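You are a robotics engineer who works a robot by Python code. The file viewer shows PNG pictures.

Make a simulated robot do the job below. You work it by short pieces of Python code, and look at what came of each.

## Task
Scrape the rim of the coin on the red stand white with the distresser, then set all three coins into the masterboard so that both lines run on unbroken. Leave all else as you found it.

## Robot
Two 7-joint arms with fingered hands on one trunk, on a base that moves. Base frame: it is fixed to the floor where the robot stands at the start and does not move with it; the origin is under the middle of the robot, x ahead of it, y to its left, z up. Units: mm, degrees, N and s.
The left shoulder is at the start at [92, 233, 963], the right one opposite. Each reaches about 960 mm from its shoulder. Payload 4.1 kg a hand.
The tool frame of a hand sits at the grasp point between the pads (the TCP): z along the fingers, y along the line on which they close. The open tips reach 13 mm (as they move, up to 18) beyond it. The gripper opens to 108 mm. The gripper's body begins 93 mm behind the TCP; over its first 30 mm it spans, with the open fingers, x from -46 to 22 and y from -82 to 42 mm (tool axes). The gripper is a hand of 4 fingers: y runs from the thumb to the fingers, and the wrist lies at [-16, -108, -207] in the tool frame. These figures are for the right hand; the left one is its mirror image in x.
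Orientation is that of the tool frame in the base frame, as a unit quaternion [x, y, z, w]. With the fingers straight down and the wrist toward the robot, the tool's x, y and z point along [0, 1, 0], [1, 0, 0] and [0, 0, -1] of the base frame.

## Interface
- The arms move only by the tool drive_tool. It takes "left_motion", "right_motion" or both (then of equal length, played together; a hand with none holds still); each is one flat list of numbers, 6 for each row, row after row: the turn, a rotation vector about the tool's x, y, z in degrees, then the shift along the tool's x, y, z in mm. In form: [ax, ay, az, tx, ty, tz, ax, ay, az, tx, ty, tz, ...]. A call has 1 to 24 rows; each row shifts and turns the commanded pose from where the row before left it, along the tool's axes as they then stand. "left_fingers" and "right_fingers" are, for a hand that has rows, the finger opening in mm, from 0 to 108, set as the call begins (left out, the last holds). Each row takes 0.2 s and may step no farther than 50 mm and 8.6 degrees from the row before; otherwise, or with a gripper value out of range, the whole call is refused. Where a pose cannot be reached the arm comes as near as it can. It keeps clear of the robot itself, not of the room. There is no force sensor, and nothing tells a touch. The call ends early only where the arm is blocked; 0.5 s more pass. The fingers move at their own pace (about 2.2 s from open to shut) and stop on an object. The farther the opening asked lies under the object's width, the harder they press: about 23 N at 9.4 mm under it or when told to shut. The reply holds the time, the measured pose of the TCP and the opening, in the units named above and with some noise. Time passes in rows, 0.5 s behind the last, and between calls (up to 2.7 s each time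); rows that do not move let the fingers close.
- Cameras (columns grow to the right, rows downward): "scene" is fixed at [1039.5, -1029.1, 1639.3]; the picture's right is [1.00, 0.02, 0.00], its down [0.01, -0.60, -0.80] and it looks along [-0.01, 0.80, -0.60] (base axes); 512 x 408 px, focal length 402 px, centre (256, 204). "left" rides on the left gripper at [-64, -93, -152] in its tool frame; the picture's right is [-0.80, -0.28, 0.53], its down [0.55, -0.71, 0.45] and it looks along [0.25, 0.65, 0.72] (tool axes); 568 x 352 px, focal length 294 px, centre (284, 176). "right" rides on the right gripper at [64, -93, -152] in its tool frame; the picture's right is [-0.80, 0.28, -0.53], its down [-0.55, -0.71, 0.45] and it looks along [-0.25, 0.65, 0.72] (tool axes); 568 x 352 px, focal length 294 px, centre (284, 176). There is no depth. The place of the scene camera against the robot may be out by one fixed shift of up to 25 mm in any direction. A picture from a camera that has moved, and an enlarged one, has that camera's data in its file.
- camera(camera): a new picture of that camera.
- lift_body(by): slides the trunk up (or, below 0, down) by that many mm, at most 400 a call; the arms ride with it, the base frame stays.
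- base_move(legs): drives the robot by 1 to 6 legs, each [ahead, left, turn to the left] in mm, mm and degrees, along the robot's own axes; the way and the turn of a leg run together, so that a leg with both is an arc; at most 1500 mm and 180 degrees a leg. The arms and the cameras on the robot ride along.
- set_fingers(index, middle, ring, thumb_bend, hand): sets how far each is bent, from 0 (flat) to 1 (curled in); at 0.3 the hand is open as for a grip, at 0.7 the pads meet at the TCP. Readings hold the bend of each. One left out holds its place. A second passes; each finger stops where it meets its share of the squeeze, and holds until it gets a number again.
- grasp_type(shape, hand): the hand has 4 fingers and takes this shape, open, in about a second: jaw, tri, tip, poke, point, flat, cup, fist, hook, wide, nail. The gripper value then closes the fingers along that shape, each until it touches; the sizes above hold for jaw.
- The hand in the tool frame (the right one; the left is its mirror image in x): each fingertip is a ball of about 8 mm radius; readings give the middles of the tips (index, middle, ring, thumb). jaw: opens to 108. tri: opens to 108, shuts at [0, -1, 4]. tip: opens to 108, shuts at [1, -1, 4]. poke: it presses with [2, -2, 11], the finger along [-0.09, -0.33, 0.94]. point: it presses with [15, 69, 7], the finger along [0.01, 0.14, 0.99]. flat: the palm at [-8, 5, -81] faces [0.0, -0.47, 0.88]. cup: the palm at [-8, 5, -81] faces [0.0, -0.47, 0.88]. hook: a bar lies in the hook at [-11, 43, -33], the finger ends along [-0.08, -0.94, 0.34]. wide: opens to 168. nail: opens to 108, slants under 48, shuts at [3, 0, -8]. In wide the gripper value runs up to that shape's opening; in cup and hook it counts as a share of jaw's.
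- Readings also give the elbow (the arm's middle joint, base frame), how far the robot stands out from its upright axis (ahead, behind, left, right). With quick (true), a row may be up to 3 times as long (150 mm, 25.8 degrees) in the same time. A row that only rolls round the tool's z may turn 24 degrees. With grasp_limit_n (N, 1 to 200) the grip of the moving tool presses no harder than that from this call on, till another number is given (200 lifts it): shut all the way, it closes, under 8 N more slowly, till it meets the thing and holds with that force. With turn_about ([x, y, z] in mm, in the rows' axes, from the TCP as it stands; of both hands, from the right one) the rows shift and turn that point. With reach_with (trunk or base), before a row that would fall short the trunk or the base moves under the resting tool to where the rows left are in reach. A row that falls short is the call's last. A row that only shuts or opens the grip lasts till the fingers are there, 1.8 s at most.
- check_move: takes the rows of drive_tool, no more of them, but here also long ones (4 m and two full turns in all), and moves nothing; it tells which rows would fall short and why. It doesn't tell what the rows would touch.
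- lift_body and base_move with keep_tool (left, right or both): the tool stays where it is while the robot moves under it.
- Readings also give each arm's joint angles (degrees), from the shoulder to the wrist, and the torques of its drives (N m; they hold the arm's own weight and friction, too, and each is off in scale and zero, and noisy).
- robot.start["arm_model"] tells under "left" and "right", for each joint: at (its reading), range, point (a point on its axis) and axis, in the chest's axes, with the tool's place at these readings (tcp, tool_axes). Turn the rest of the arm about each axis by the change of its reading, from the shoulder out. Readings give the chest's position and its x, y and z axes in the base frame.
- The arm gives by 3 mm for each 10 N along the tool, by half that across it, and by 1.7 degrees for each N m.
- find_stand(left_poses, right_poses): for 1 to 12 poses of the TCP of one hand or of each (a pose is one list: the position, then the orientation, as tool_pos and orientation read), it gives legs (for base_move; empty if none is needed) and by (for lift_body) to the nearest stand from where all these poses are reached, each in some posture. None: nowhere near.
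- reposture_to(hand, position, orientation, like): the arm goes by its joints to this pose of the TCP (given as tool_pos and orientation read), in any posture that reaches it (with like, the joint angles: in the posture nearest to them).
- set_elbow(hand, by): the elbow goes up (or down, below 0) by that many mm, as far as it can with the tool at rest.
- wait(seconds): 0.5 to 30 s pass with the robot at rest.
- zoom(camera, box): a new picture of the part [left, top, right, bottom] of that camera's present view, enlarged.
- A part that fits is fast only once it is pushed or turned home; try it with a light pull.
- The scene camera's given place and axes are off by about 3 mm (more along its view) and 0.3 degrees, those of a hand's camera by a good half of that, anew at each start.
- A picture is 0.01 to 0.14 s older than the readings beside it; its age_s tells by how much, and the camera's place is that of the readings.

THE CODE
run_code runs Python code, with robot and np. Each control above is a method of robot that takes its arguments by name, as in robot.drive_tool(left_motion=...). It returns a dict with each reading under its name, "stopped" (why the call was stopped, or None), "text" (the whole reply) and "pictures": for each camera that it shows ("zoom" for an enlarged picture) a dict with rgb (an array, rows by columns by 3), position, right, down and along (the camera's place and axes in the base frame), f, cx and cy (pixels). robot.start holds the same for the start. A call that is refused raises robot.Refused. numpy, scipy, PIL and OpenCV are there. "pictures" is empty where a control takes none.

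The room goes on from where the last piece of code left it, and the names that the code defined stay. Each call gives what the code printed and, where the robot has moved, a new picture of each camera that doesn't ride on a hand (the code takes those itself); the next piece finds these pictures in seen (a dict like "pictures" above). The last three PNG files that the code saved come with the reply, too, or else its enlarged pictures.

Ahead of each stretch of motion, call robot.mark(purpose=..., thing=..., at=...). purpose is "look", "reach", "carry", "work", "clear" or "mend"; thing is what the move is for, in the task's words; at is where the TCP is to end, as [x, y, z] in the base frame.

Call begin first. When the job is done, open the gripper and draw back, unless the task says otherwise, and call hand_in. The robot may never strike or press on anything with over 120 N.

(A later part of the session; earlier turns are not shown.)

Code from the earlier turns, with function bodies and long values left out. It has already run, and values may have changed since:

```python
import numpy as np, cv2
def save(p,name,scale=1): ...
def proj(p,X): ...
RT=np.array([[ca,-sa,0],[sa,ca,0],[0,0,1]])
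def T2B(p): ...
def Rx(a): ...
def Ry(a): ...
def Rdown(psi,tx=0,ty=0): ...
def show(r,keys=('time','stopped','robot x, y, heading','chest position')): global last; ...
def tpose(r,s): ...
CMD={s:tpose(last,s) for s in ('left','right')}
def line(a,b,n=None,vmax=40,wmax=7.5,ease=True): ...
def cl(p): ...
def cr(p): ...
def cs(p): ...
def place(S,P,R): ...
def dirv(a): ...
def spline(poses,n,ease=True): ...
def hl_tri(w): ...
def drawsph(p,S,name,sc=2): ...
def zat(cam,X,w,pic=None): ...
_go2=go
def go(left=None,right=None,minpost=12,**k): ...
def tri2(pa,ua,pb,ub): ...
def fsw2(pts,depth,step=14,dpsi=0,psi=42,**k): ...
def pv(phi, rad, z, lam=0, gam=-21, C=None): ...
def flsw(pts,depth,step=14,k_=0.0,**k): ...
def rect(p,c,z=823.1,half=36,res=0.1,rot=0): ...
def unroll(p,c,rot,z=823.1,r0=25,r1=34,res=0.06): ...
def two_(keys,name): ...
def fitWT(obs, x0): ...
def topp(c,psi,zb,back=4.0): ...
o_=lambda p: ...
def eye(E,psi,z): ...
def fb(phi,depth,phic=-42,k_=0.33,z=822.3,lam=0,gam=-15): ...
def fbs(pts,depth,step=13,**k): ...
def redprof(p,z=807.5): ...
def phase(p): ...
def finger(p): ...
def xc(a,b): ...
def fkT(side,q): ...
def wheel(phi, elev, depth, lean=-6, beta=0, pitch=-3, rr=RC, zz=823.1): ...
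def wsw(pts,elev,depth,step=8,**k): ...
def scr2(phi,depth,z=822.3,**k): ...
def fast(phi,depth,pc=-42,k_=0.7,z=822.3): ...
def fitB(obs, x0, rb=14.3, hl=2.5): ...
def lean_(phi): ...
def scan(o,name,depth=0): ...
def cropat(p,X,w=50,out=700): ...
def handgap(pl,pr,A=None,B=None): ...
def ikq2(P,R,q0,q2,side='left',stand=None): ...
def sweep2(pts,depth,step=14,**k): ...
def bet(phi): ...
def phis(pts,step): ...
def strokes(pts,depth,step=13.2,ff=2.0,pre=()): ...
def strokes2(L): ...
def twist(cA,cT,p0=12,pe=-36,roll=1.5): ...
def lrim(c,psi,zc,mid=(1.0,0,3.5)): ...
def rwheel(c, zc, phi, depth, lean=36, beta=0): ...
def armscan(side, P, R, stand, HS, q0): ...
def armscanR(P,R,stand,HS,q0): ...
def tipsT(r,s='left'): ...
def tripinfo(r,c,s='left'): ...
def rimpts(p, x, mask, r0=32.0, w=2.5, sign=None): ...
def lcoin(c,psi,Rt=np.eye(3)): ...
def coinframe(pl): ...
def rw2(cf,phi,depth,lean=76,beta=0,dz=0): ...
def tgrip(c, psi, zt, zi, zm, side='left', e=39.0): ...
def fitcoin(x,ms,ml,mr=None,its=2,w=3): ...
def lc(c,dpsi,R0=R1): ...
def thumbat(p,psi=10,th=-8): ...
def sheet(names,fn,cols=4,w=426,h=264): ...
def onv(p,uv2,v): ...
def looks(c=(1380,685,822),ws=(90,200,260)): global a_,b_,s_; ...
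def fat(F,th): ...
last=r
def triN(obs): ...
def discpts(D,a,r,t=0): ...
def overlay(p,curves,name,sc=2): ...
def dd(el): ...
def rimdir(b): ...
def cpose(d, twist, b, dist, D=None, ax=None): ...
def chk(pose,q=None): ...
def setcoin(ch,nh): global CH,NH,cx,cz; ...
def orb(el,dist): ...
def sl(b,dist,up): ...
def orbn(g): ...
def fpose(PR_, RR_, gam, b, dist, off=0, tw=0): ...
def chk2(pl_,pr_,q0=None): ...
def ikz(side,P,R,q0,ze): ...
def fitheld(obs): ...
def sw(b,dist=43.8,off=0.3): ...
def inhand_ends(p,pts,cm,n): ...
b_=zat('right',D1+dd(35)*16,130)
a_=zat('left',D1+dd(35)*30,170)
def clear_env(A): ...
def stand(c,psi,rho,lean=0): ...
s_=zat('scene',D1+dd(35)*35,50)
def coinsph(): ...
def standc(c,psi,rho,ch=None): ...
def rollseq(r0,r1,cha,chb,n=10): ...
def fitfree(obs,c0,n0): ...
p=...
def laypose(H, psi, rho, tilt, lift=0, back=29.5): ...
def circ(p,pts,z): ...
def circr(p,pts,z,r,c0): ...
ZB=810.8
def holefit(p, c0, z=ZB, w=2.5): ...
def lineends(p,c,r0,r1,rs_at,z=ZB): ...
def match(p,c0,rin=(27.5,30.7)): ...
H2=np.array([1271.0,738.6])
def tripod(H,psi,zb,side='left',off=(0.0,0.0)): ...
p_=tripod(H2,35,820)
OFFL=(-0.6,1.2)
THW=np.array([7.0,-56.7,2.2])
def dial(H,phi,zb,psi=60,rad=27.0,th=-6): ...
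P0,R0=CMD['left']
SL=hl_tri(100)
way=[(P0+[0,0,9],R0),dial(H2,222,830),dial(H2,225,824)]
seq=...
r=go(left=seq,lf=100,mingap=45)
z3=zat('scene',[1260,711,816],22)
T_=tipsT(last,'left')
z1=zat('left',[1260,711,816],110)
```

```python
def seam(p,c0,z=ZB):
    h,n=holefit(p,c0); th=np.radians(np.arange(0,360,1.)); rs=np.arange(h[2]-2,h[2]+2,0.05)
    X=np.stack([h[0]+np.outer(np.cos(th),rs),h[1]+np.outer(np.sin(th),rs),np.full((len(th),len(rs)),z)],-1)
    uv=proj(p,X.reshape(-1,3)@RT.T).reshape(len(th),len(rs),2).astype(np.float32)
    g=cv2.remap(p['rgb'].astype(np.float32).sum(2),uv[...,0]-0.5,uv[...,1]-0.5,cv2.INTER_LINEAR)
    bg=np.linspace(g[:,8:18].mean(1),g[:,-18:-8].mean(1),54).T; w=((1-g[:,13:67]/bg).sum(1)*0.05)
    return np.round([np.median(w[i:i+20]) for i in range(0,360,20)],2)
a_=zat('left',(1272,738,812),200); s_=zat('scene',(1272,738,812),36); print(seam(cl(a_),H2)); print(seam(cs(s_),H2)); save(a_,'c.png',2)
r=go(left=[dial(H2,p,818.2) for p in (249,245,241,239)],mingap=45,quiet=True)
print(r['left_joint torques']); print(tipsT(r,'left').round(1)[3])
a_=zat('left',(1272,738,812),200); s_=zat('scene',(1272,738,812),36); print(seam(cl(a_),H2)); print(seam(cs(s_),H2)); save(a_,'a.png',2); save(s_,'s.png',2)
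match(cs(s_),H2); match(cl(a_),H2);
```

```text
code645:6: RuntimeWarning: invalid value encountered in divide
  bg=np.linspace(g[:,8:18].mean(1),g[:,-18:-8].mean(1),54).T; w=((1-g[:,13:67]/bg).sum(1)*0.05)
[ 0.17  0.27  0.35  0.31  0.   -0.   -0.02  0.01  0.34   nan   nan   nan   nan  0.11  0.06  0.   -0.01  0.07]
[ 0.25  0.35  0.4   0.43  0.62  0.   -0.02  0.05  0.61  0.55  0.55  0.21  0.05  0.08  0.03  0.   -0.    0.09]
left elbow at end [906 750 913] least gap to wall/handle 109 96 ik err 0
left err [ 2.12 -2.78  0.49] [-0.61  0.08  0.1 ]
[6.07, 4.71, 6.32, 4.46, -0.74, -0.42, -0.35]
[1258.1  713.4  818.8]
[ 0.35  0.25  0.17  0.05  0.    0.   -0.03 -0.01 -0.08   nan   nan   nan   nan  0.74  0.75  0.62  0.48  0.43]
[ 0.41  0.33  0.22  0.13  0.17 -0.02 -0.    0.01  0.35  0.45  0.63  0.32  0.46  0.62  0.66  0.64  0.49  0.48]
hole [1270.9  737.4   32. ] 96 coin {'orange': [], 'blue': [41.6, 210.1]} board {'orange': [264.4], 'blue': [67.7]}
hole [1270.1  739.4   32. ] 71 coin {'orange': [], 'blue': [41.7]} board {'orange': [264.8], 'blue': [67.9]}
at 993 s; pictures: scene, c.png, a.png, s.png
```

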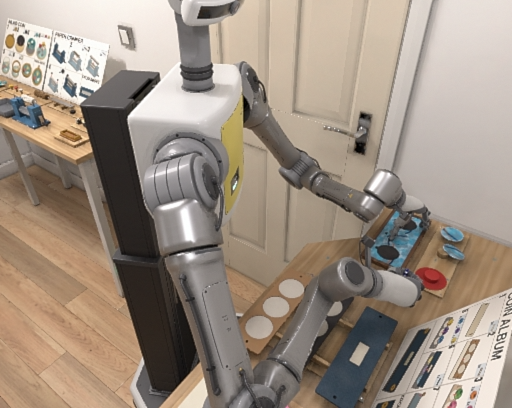

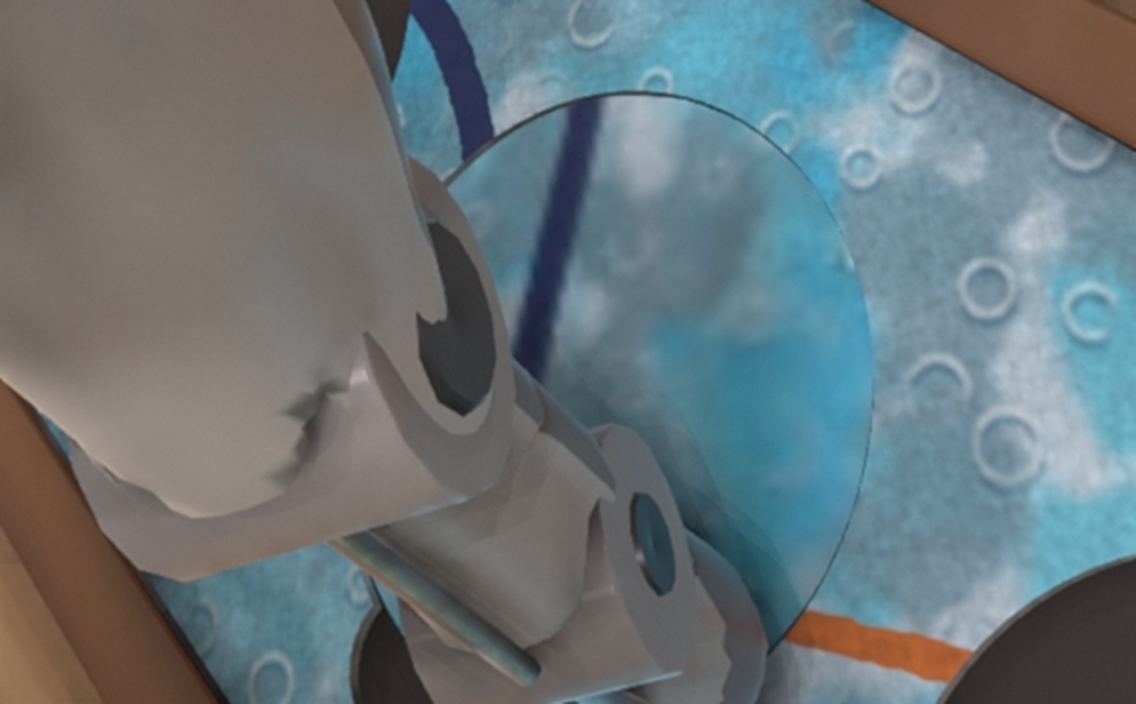

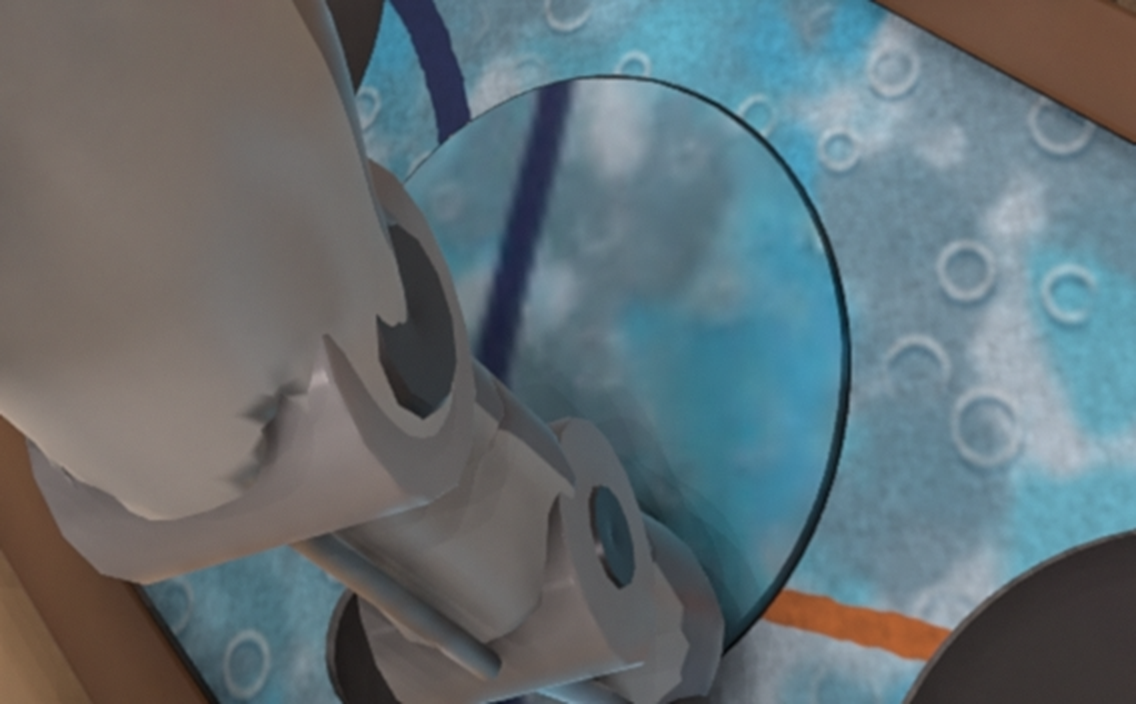

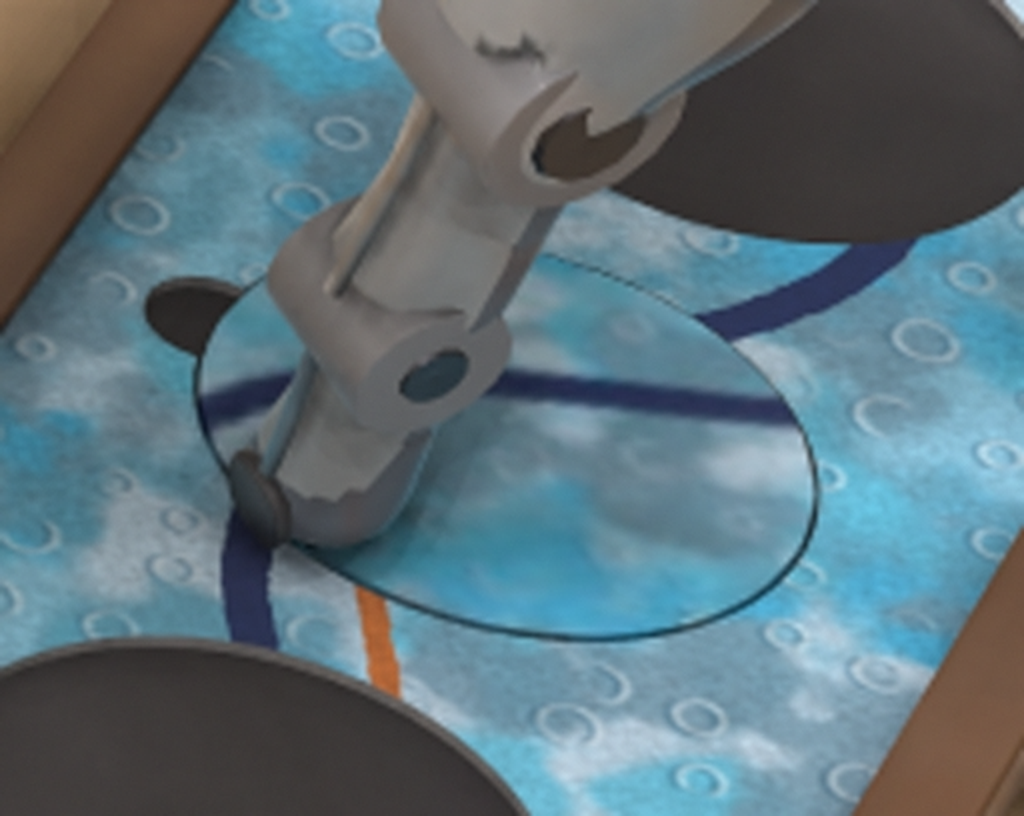

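```python
RAD=30.4
seq=[dial(H2,240,822.5,rad=28),dial(H2,230,823.5,rad=RAD),dial(H2,222,822.5,rad=RAD),dial(H2,221,820,rad=RAD),dial(H2,221,818.5,rad=RAD)]+[dial(H2,p,818.4,rad=RAD) for p in (224,229,234,239,244,247)]
r=go(left=seq,mingap=45,quiet=True)
print(r['left_joint torques']); T_=tipsT(r,'left')[3]; print(T_.round(1))
a_=zat('left',(1272,738,812),200); s_=zat('scene',(1272,738,812),36); save(a_,'a.png',2); save(s_,'s.png',2)
match(cs(s_),H2); h,_,_=match(cl(a_),H2); print('thumb radius',np.linalg.norm(T_[:2]-h[:2]))
```

```text
left elbow at end [909 747 912] least gap to wall/handle 106 95 ik err 0
left err [-0.79 -0.73 -0.81] [-0.49  0.21 -0.3 ]
[7.95, 3.07, 6.02, 5.55, -0.8, 0.52, 0.12]
[1256.3  709.4  818.6]
hole [1271.2  737.1   32. ] 83 coin {'orange': [], 'blue': [44.5, 214.9]} board {'orange': [264.2], 'blue': [68.5]}
hole [1271.7  738.5   31.8] 76 coin {'orange': [], 'blue': [44.1]} board {'orange': [264.8], 'blue': [68.0]}
thumb radius 32.87838390982898
at 996 s; pictures: scene, a.png, s.png
```

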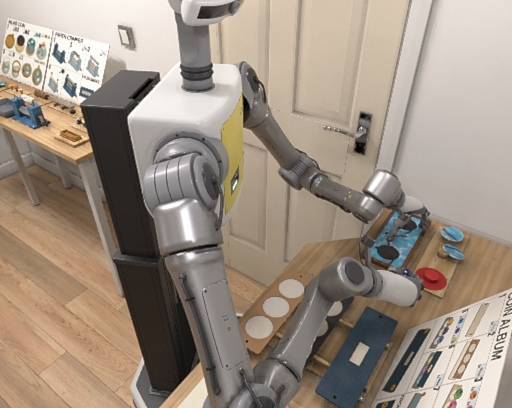

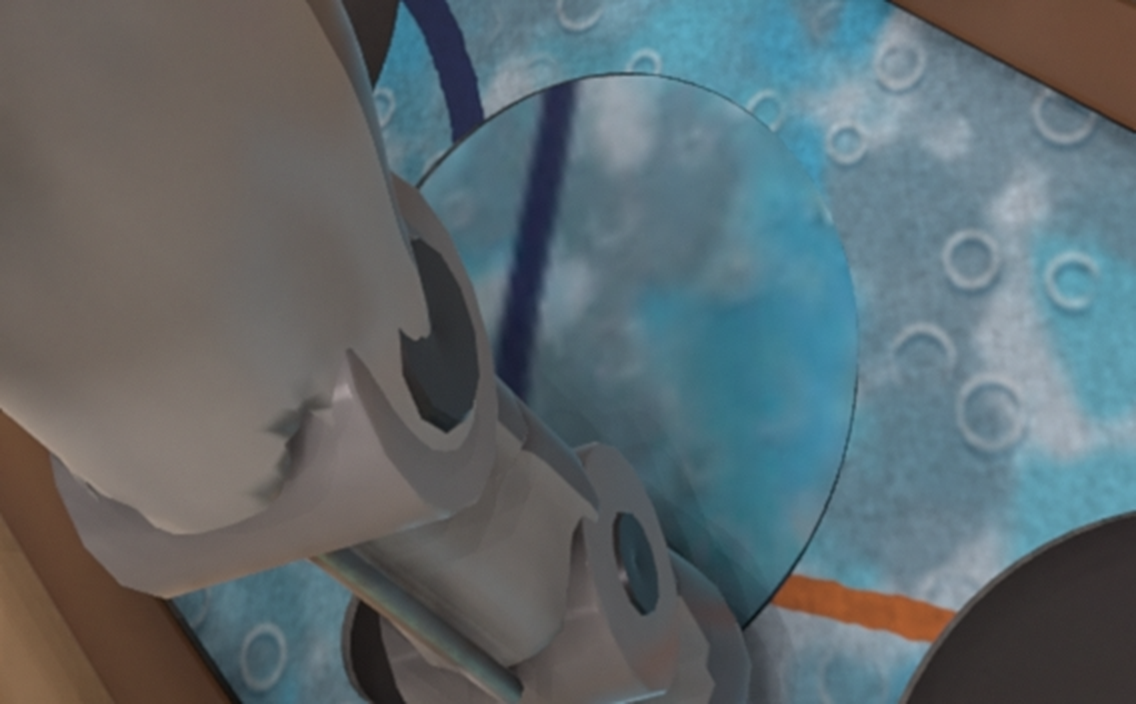

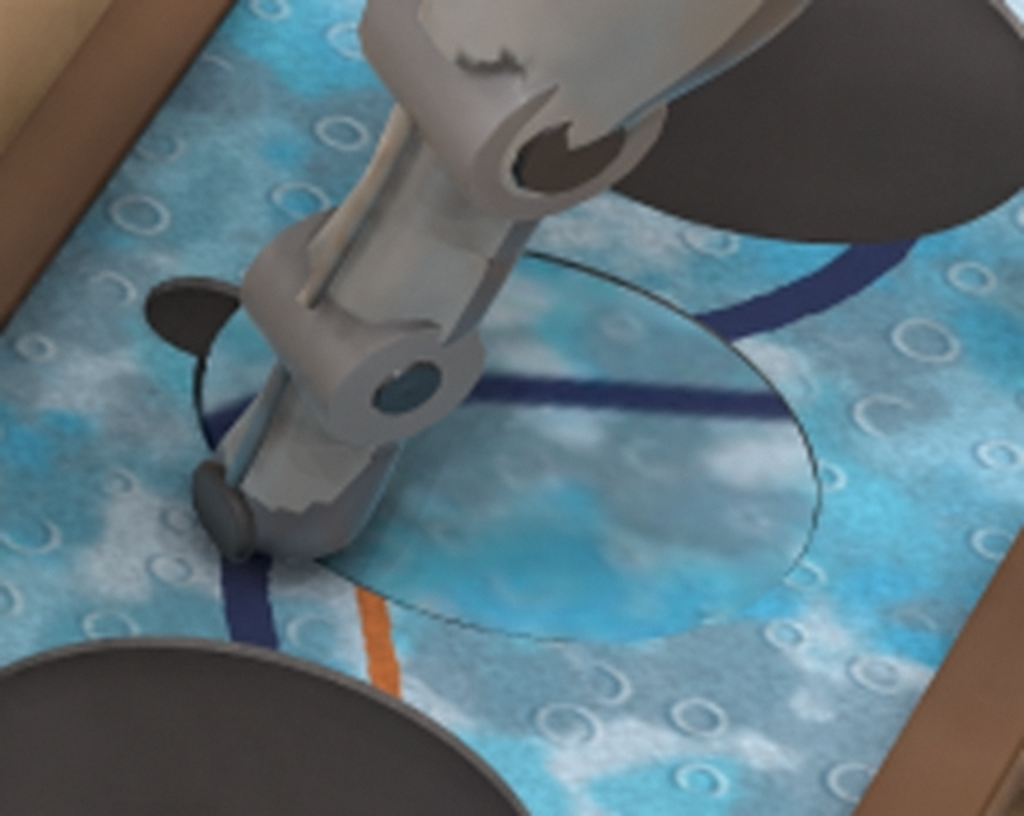

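```python
import inspect
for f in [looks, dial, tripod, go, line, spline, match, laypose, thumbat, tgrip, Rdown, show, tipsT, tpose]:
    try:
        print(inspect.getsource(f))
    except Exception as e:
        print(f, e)
print(CMD)
```

```text
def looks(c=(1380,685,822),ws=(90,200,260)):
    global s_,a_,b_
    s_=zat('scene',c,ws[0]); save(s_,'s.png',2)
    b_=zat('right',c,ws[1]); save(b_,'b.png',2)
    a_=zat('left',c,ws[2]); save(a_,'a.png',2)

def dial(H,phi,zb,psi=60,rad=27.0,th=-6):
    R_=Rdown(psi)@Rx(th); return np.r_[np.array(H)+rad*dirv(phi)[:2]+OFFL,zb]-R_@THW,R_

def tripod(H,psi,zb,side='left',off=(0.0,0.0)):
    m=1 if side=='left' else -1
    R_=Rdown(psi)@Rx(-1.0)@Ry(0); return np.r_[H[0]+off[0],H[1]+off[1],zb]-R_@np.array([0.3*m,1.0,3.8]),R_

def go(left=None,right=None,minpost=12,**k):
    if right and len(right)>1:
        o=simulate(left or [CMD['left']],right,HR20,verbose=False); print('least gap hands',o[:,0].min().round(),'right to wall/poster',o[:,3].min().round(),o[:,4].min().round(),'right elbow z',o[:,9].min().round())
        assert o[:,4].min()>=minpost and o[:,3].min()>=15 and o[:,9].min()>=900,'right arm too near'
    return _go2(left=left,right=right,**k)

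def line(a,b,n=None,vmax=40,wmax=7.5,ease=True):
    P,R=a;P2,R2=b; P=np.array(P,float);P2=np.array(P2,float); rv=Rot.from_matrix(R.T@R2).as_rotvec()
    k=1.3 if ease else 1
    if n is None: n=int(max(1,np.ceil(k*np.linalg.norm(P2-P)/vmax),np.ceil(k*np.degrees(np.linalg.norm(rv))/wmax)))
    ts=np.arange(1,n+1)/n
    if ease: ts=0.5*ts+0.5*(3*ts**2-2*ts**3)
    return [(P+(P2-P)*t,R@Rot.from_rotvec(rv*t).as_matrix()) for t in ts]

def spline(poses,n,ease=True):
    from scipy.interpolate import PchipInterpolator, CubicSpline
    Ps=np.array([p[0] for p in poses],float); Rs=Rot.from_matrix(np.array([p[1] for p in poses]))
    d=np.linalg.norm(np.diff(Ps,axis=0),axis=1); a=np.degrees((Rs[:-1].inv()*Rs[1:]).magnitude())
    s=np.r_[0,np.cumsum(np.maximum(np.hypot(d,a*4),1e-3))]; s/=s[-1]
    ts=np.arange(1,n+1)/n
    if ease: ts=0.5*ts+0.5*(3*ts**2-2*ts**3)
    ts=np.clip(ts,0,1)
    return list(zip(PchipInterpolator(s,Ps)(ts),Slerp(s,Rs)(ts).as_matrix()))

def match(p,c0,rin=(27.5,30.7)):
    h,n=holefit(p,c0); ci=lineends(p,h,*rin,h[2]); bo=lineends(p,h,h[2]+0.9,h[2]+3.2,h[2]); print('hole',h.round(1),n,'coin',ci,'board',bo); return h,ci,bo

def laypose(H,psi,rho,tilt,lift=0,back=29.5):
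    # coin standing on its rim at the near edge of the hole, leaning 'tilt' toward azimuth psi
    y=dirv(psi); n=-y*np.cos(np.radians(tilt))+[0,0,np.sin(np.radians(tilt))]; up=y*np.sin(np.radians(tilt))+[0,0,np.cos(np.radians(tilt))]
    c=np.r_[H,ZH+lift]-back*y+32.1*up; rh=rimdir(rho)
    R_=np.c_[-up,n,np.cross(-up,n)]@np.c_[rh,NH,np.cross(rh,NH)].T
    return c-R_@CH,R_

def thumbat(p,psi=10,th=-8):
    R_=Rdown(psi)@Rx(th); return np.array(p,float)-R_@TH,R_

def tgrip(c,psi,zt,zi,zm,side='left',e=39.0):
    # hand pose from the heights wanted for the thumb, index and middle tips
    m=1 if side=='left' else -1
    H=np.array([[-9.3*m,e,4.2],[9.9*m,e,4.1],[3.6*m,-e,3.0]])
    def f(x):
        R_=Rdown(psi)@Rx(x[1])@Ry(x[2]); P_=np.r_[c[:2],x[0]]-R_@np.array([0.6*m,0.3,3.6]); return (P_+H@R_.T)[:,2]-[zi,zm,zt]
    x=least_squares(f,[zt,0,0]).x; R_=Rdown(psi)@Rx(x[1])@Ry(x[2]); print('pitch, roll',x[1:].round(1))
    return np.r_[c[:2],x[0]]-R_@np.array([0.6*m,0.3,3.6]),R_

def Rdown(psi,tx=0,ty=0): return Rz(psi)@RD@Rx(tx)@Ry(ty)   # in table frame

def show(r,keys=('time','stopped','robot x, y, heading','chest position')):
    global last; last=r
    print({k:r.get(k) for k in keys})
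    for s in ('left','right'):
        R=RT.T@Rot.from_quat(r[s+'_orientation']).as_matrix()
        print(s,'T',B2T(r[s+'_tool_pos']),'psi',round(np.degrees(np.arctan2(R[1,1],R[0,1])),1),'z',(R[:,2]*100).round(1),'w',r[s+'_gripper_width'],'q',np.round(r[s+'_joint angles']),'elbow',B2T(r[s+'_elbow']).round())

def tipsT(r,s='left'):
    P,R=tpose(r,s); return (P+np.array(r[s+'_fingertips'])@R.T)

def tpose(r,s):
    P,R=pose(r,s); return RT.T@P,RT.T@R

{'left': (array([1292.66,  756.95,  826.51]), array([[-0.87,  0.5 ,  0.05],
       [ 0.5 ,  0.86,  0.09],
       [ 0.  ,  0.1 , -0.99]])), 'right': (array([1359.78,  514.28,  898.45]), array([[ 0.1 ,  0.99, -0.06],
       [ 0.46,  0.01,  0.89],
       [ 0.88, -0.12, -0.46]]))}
at 996 s; pictures: none, as the robot has not moved
```

```python
looks((1271,738,812),(110,260,160))
sc=robot.camera(camera='scene')['pictures']['scene']
p=zat('scene',(1380,700,812),520); save(p,'b.png',2)
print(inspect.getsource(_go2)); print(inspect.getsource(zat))
print({k:v for k,v in last.items() if k not in ('pictures','text')})
```

```text
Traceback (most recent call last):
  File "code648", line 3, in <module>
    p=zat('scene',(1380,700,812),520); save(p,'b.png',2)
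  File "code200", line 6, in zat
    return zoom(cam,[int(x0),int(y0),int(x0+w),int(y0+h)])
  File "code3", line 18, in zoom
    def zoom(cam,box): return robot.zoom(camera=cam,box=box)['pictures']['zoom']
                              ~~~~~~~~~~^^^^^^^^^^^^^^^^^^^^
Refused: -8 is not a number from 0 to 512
at 996 s; pictures: s.png, b.png, a.png
```

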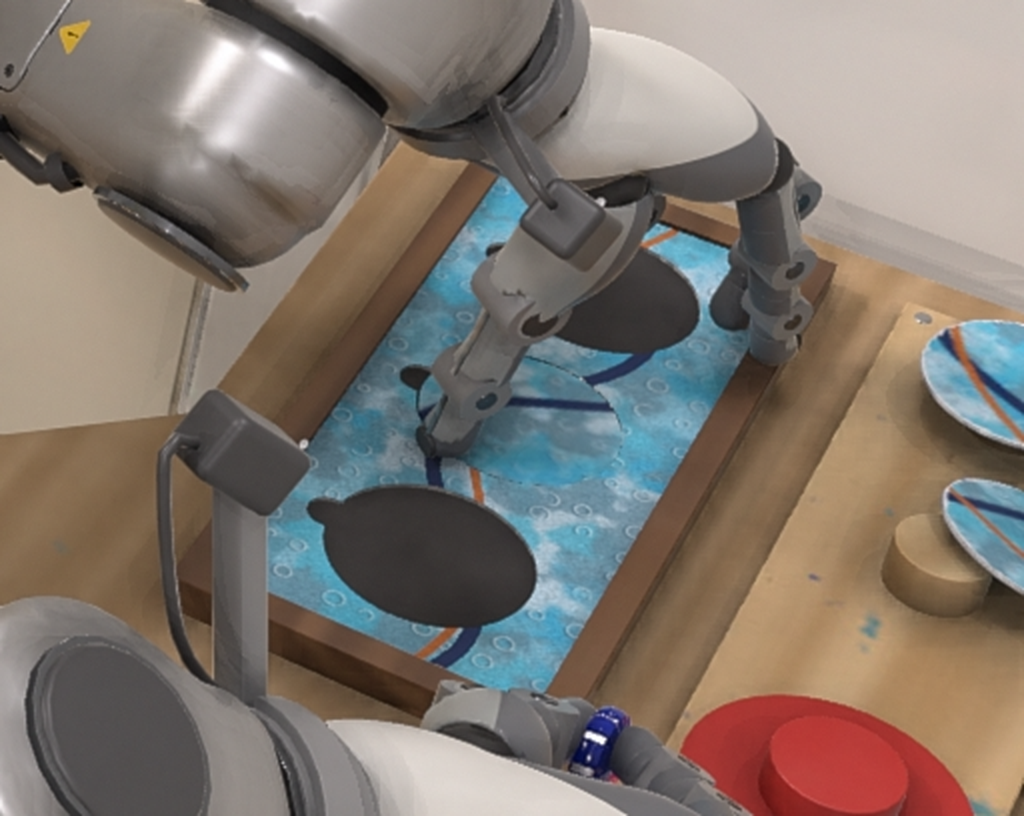

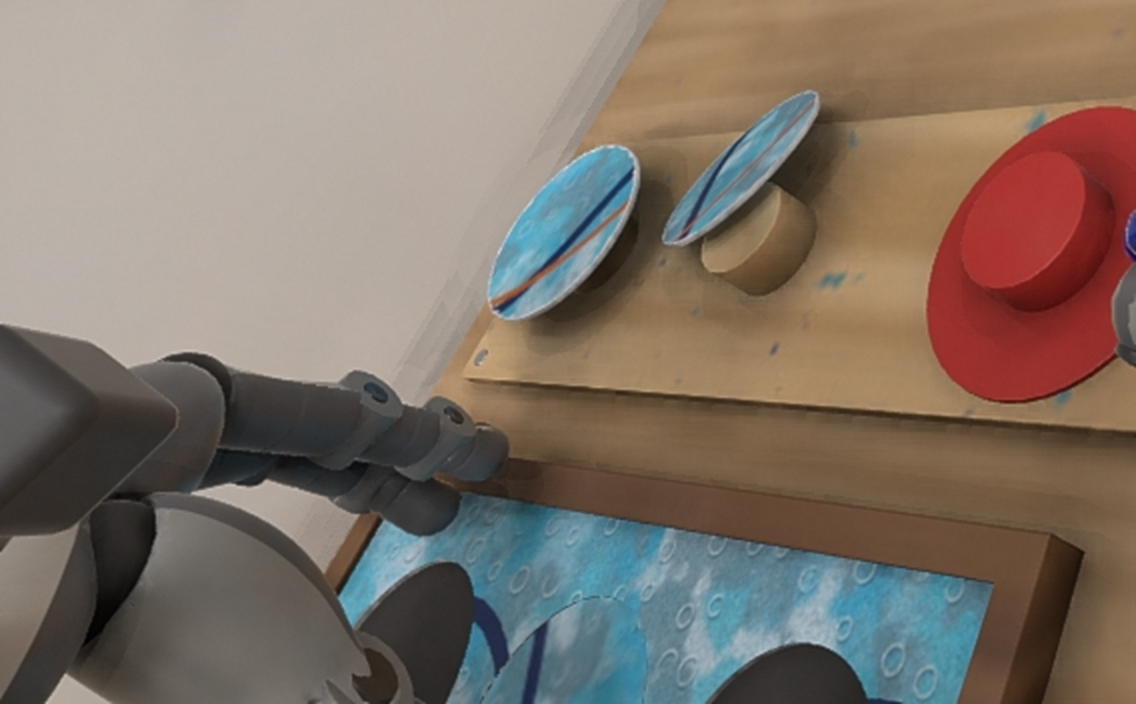

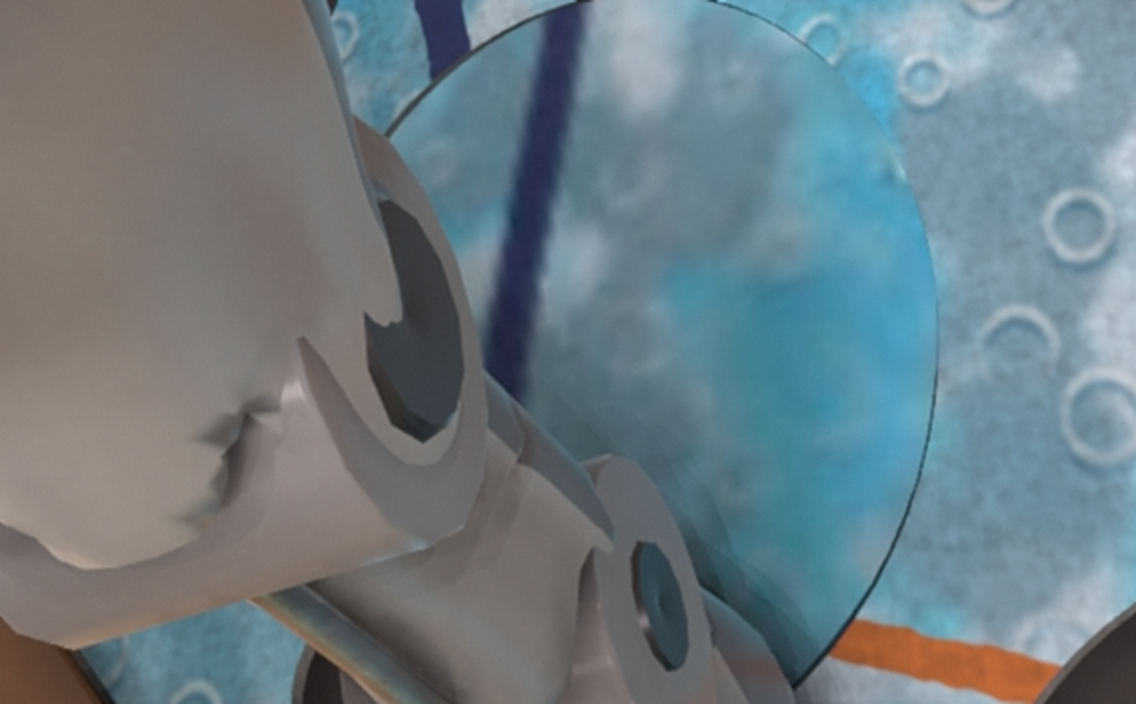

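```python
P,R=tpose(last,'right'); print(P,R)
s_=zat('scene',P,45); save(s_,'s.png',2)
b_=zat('right',P,130); save(b_,'b.png',2)
p=robot.camera(camera='scene')['pictures']['scene']; save(p,'a.png',2)
print({k:v for k,v in last.items() if k not in ('pictures','text')})
import os; print(sorted(os.listdir('.'))[:200])
```

```text
[1360.03  516.7   899.3 ] [[ 0.1   0.99 -0.06]
 [ 0.47  0.    0.88]
 [ 0.88 -0.12 -0.47]]
{'stopped': None, 'time': 995.6, 'left_tool_pos': [1493.0, -108.5, 825.7], 'left_orientation': [0.535, 0.843, 0.04, 0.026], 'left_gripper_width': 100.6, 'left_shape': 'tri', 'left_bend': [0.33, 0.33, 0.95, 0.33], 'left_fingertips': [[-9.4, 58.3, 5.2], [8.7, 58.2, 4.2], [27.2, -7.8, -58.9], [7.1, -58.8, 1.5]], 'left_joint angles': [24.1, 22.8, -42.8, 107.8, -9.1, -100.9, 77.7], 'left_joint torques': [7.95, 3.07, 6.02, 5.55, -0.8, 0.52, 0.12], 'left_elbow': [1166.9, 100.1, 912.9], 'right_tool_pos': [1413.5, -344.5, 899.3], 'right_orientation': [0.771, 0.372, 0.431, -0.285], 'right_gripper_width': 3.3, 'right_shape': 'tip', 'right_bend': [0.72, 1.0, 1.0, 0.67], 'right_fingertips': [[3.2, 0.8, 1.2], [-9.7, -1.5, -63.4], [-26.5, -3.5, -70.5], [0.5, -15.6, 4.1]], 'right_joint angles': [20.5, 43.1, -60.4, 122.5, -16.8, -51.7, 143.4], 'right_joint torques': [11.32, 8.6, 8.94, 5.67, -1.6, 0.37, -0.12], 'right_elbow': [1024.3, -714.1, 960.2], "left joints allow a turn about the tool's z of": [290.0, -50.0], 'trunk travel left (down, up)': [-737.0, 203.0], 'robot x, y, heading': [869.5, -219.1, -7.3], 'stands out': [670.0, 289.0, 431.0, 549.0], 'chest position': [872.2, -220.2, 1230.3], 'chest axes': [[0.9915, -0.1298, -0.0027], [0.1298, 0.9915, 0.0004], [0.0027, -0.0007, 1.0]]}
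['.link', '.mark', '.new', '.shown', 'a.png', 'b.png', 'c.png', 'l.png', 'now.json', 'pics', 'printed.txt', 'r.png', 's.png', 's2.png', 'z1.png', 'z2.png', 'z3.png']
at 996 s; pictures: s.png, b.png, a.png
```

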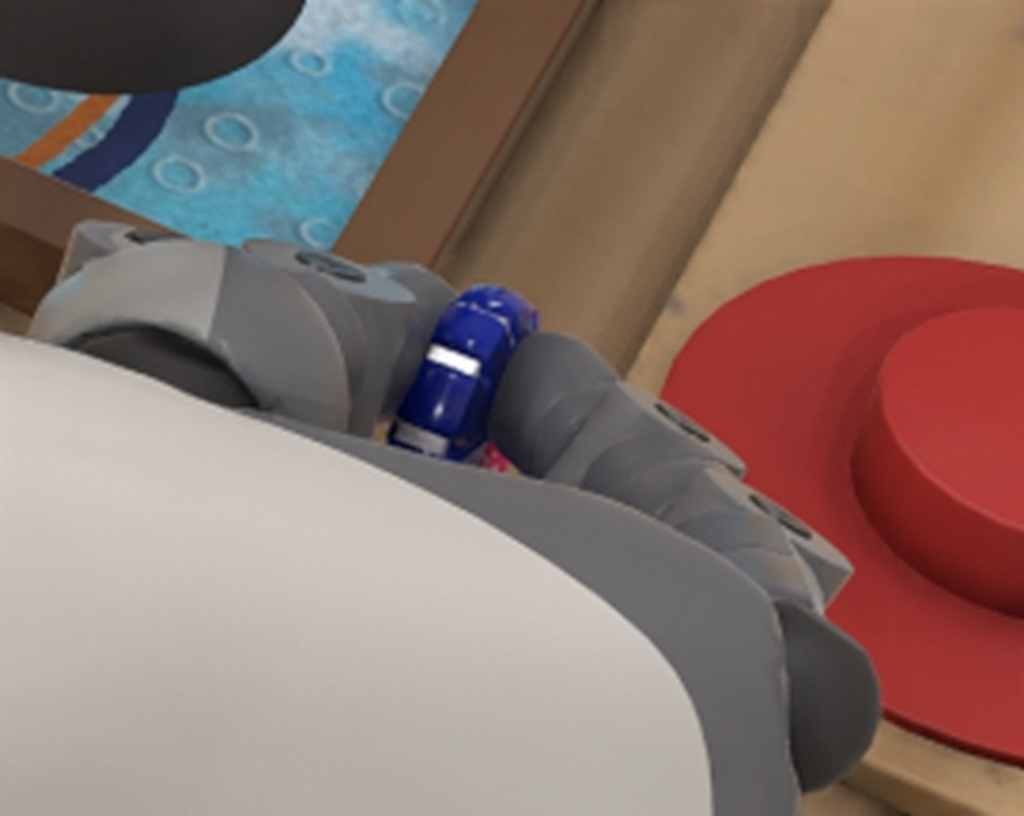

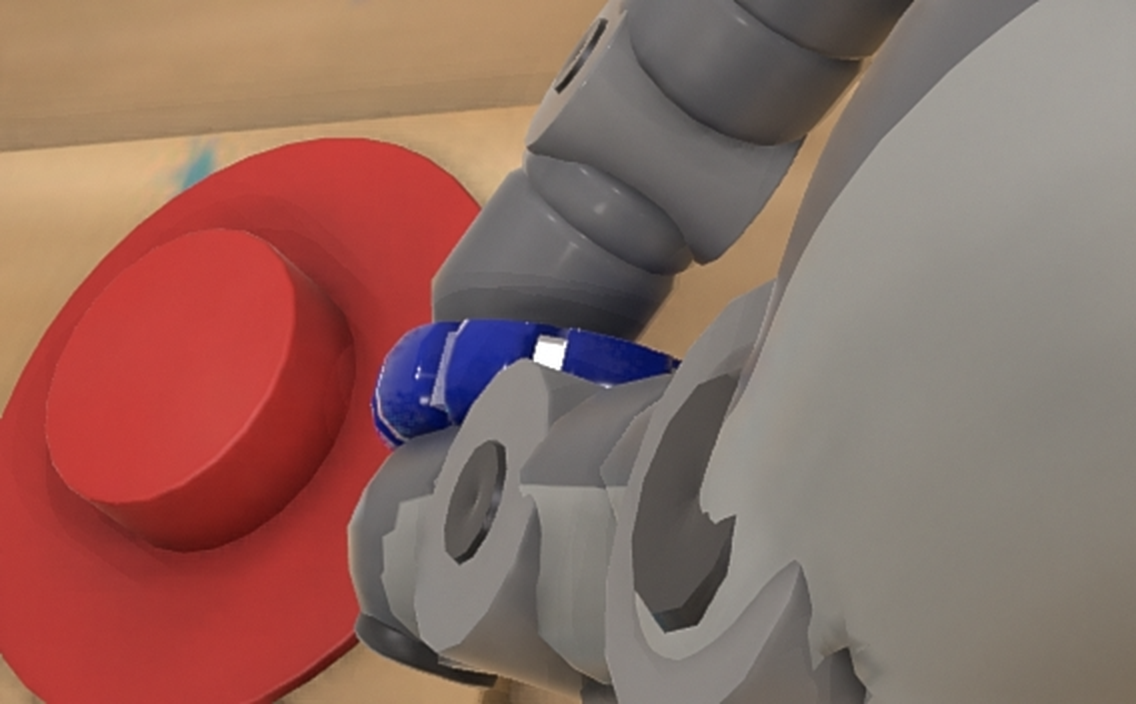

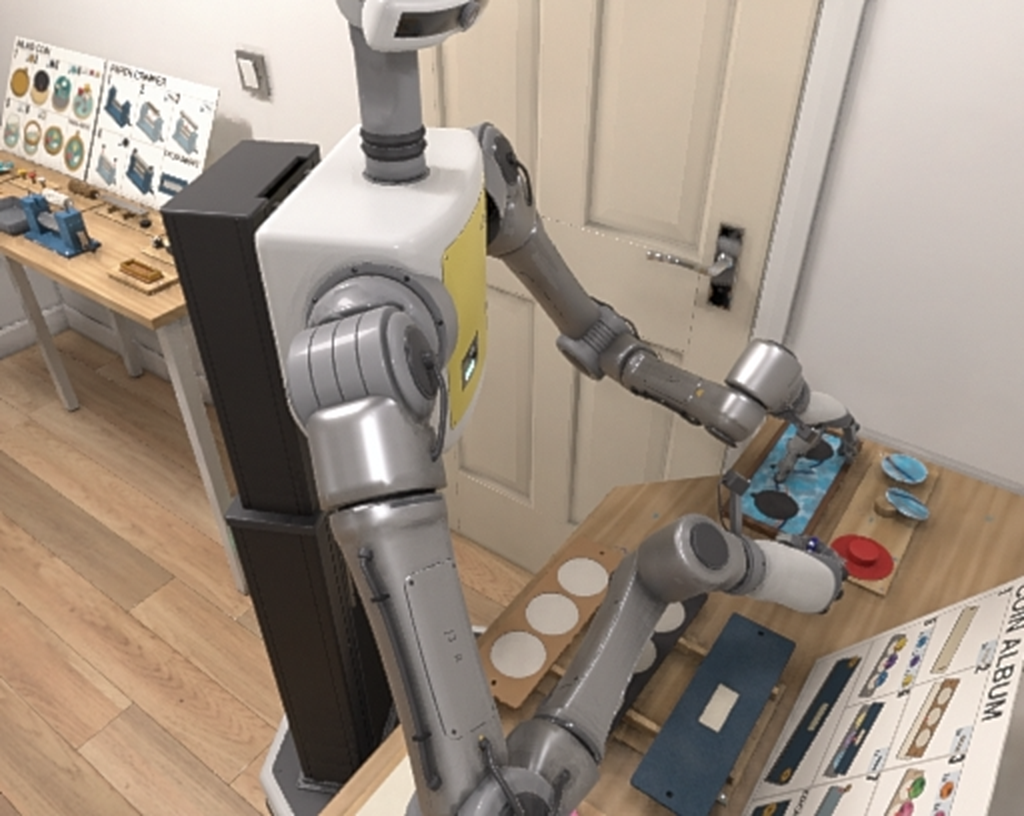

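```python
print(robot.start['pictures'].keys())
p0=robot.start['pictures']['scene']; save(p0,'a.png',2)
pics={k:v for k,v in globals().items() if isinstance(v,dict) and 'rgb' in v}
print({k:(v['rgb'].shape[:2],round(float(v['f']))) for k,v in pics.items()})
```

```text
dict_keys(['scene', 'right', 'left'])
{'z1': ((352, 568), 1501), 'L0': ((352, 568), 294), 'p': ((408, 512), 402), 'S0': ((408, 512), 402), 'za': ((408, 512), 4104), 'zb': ((352, 568), 1438), 'z2': ((352, 568), 1501), 'zB': ((408, 512), 2248), 'zC': ((408, 512), 2052), 'zD': ((408, 512), 4104), 'a2': ((352, 568), 1850), 'L1': ((352, 568), 294), 'zl': ((352, 568), 2388), 'zr': ((352, 568), 1593), 'zr2': ((352, 568), 1393), 'zl3': ((352, 568), 863), 'zl4': ((352, 568), 2302), 'zj': ((408, 512), 1094), 'Lx': ((352, 568), 294), 'Rx_': ((352, 568), 294), 'S2': ((408, 512), 402), 'L2': ((352, 568), 294), 'zd': ((352, 568), 2071), 'zr3': ((352, 568), 1345), 'zrb': ((352, 568), 545), 'zl5': ((352, 568), 928), 's_': ((408, 512), 4560), 'zl6': ((352, 568), 740), 'zr6': ((352, 568), 1726), 'zd2': ((352, 568), 1036), 'zd3': ((352, 568), 1036), 'zd4': ((352, 568), 1036), 'zs': ((408, 512), 6437), 'zd5': ((352, 568), 1036), 'st': ((408, 512), 402), 'L4': ((352, 568), 294), 'zd6': ((352, 568), 1036), 'zs2': ((408, 512), 3817), 'zr7': ((352, 568), 1036), 'zl7': ((352, 568), 681), 'zd7': ((352, 568), 1036), 'L5': ((352, 568), 294), 'zr8': ((352, 568), 1883), 'zl8': ((352, 568), 740), 'zl9': ((352, 568), 681), 'zr9': ((352, 568), 1218), 'zr10': ((352, 568), 1036), 'zr11': ((352, 568), 1883), 'zd8': ((352, 568), 1036), 'zr12': ((352, 568), 1883), 'zd9': ((352, 568), 1036), 'zl10': ((352, 568), 740), 'zl11': ((352, 568), 740), 'a0': ((352, 568), 294), 'zl12': ((352, 568), 575), 'zr13': ((352, 568), 1295), 'zd10': ((352, 568),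 1036), 'zd11': ((352, 568), 1036), 'zl13': ((352, 568), 575), 'zr14': ((352, 568), 1295), 'zs3': ((408, 512), 4320), 'zd12': ((352, 568), 1036), 'zl14': ((352, 568), 575), 'zs4': ((408, 512), 4320), 'zr15': ((352, 568), 1295), 'zd13': ((352, 568), 1036), 'zl15': ((352, 568), 575), 'zs5': ((408, 512), 4320), 'zl16': ((352, 568), 1218), 'zr16': ((352, 568), 1480), 'zd14': ((352, 568), 1036), 'L6': ((352, 568), 294), 'zd15': ((352, 568), 863), 'zd16': ((352, 568), 863), 'zd17': ((352, 568), 863), 'zd18': ((352, 568), 1036), 'zd19': ((352, 568), 1036), 'zd20': ((352, 568), 1036), 'zs6': ((408, 512), 4104), 'zd21': ((352, 568), 1036), 'zr17': ((352, 568), 1480), 'zs7': ((408, 512), 4104), 'zl17': ((352, 568), 609), 'zs8': ((408, 512), 2525), 'zl18': ((352, 568), 518), 'zr18': ((352, 568), 690), 'R7': ((352, 568), 294), 'L7': ((352, 568), 294), 'zh': ((408, 512), 2525), 'L8': ((352, 568), 294), 'R8': ((352, 568), 294), 'L9': ((352, 568), 294), 'R9': ((352, 568), 294), 'zc3': ((352, 568), 1036), 'zc2': ((352, 568), 518), 'zlR': ((352, 568), 863), 'zrR': ((352, 568), 983), 'zsR': ((408, 512), 3568), 'pL': ((352, 568), 3341), 'pR': ((352, 568), 2571), 'pk': ((352, 568), 2388), 'L10': ((352, 568), 294), 'R10': ((352, 568), 294), 'a_': ((352, 568), 1044), 'b_': ((352, 568), 1286), 'a1': ((352, 568), 977), 'a3': ((352, 568), 1850), 'z3': ((408, 512), 6437), 'Lz': ((352, 568), 294), 'Rz_': ((352, 568), 294), 'zn': ((352, 568), 1726), 'z1b': ((352, 568), 2959), 'z2b': ((352, 568), 2726), 'z1c': ((352, 568), 2959), 'z2c': ((352, 568), 2726), 'p2': ((352, 568), 1756), 'p3': ((408, 512), 4120), 'p1': ((352, 568), 1756), 'pl_': ((352, 568), 294), 'pz': ((352, 568), 2696), 'pz2': ((352, 568), 1850), 'pz3': ((352, 568), 740), 'pS': ((408, 512), 3420), 'qL_': ((352, 568), 2354), 'qS_': ((408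, 512), 5660), 'qR_': ((352, 568), 2786), 'b0': ((352, 568), 294), 'pq': ((352, 568), 647), 'pq0': ((352, 568), 2071), 'p_before': ((352, 568), 695), 'zb_': ((408, 512), 1865), 'zh2': ((408, 512), 2565), 'S0_': ((408, 512), 402), 'qL_2': ((352, 568), 756), 'qS': ((408, 512), 2931), 's0': ((408, 512), 402), 'ps0': ((408, 512), 402), 'pS2': ((408, 512), 5150), 'pc': ((352, 568), 1218), 'pq2': ((352, 568), 1593), 'pn': ((352, 568), 901), 'pn2': ((408, 512), 4560), 'pnow': ((352, 568), 983), 'p0': ((408, 512), 402), 'sc': ((408, 512), 402)}
at 996 s; pictures: a.png
```

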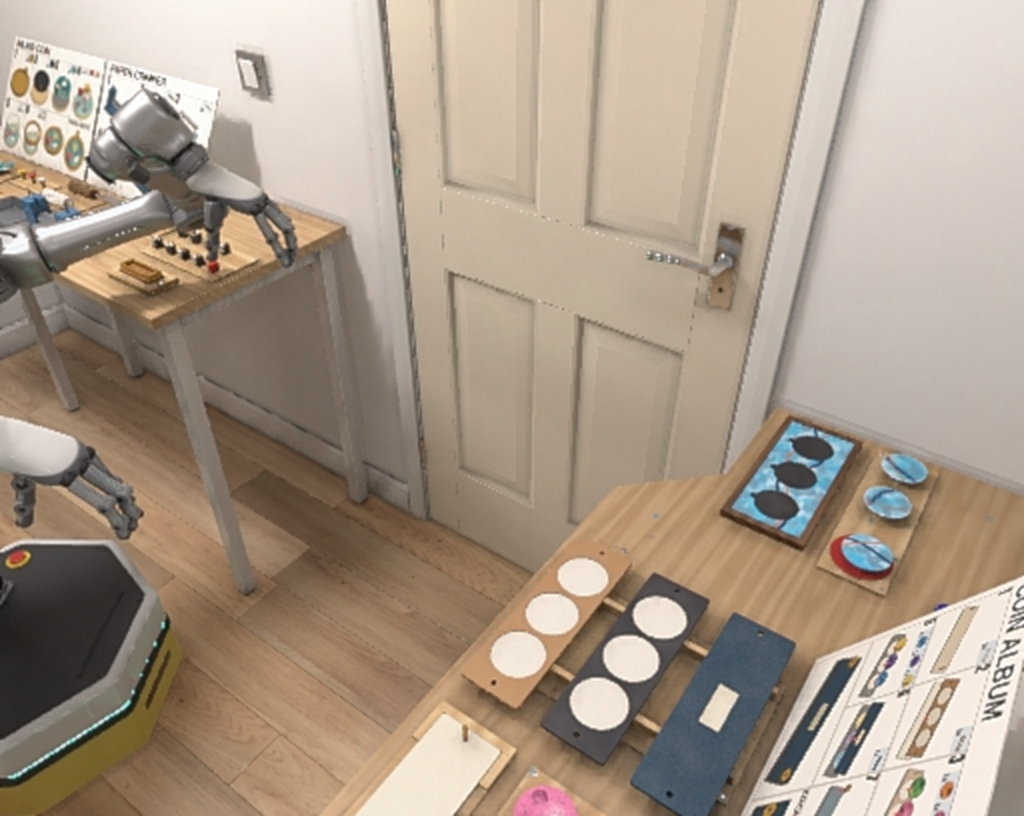

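```python
from PIL import Image, ImageDraw
def montage(names,fn,cols=3):
    ims=[]
    for n in names:
        im=Image.fromarray(globals()[n]['rgb']).resize((568,int(568*globals()[n]['rgb'].shape[0]/globals()[n]['rgb'].shape[1]))); ImageDraw.Draw(im).text((5,5),n,fill=(255,255,0)); ims.append(im)
    h=max(i.size[1] for i in ims); M=Image.new('RGB',(568*cols,h*((len(ims)+cols-1)//cols)))
    for k,i in enumerate(ims): M.paste(i,(568*(k%cols),h*(k//cols)))
    M.save(fn)
montage(['z1','za','zb','z2','zB','zC','zD','a2','L1'],'a.png')
montage(['zl','zr','zr2','zl3','zl4','zj','Lx','Rx_','L2'],'b.png')
montage(['zd','zr3','zrb','zl5','zl6','zr6','zd2','zd3','zd4'],'s.png')
```

```text
at 996 s; pictures: a.png, b.png, s.png
```

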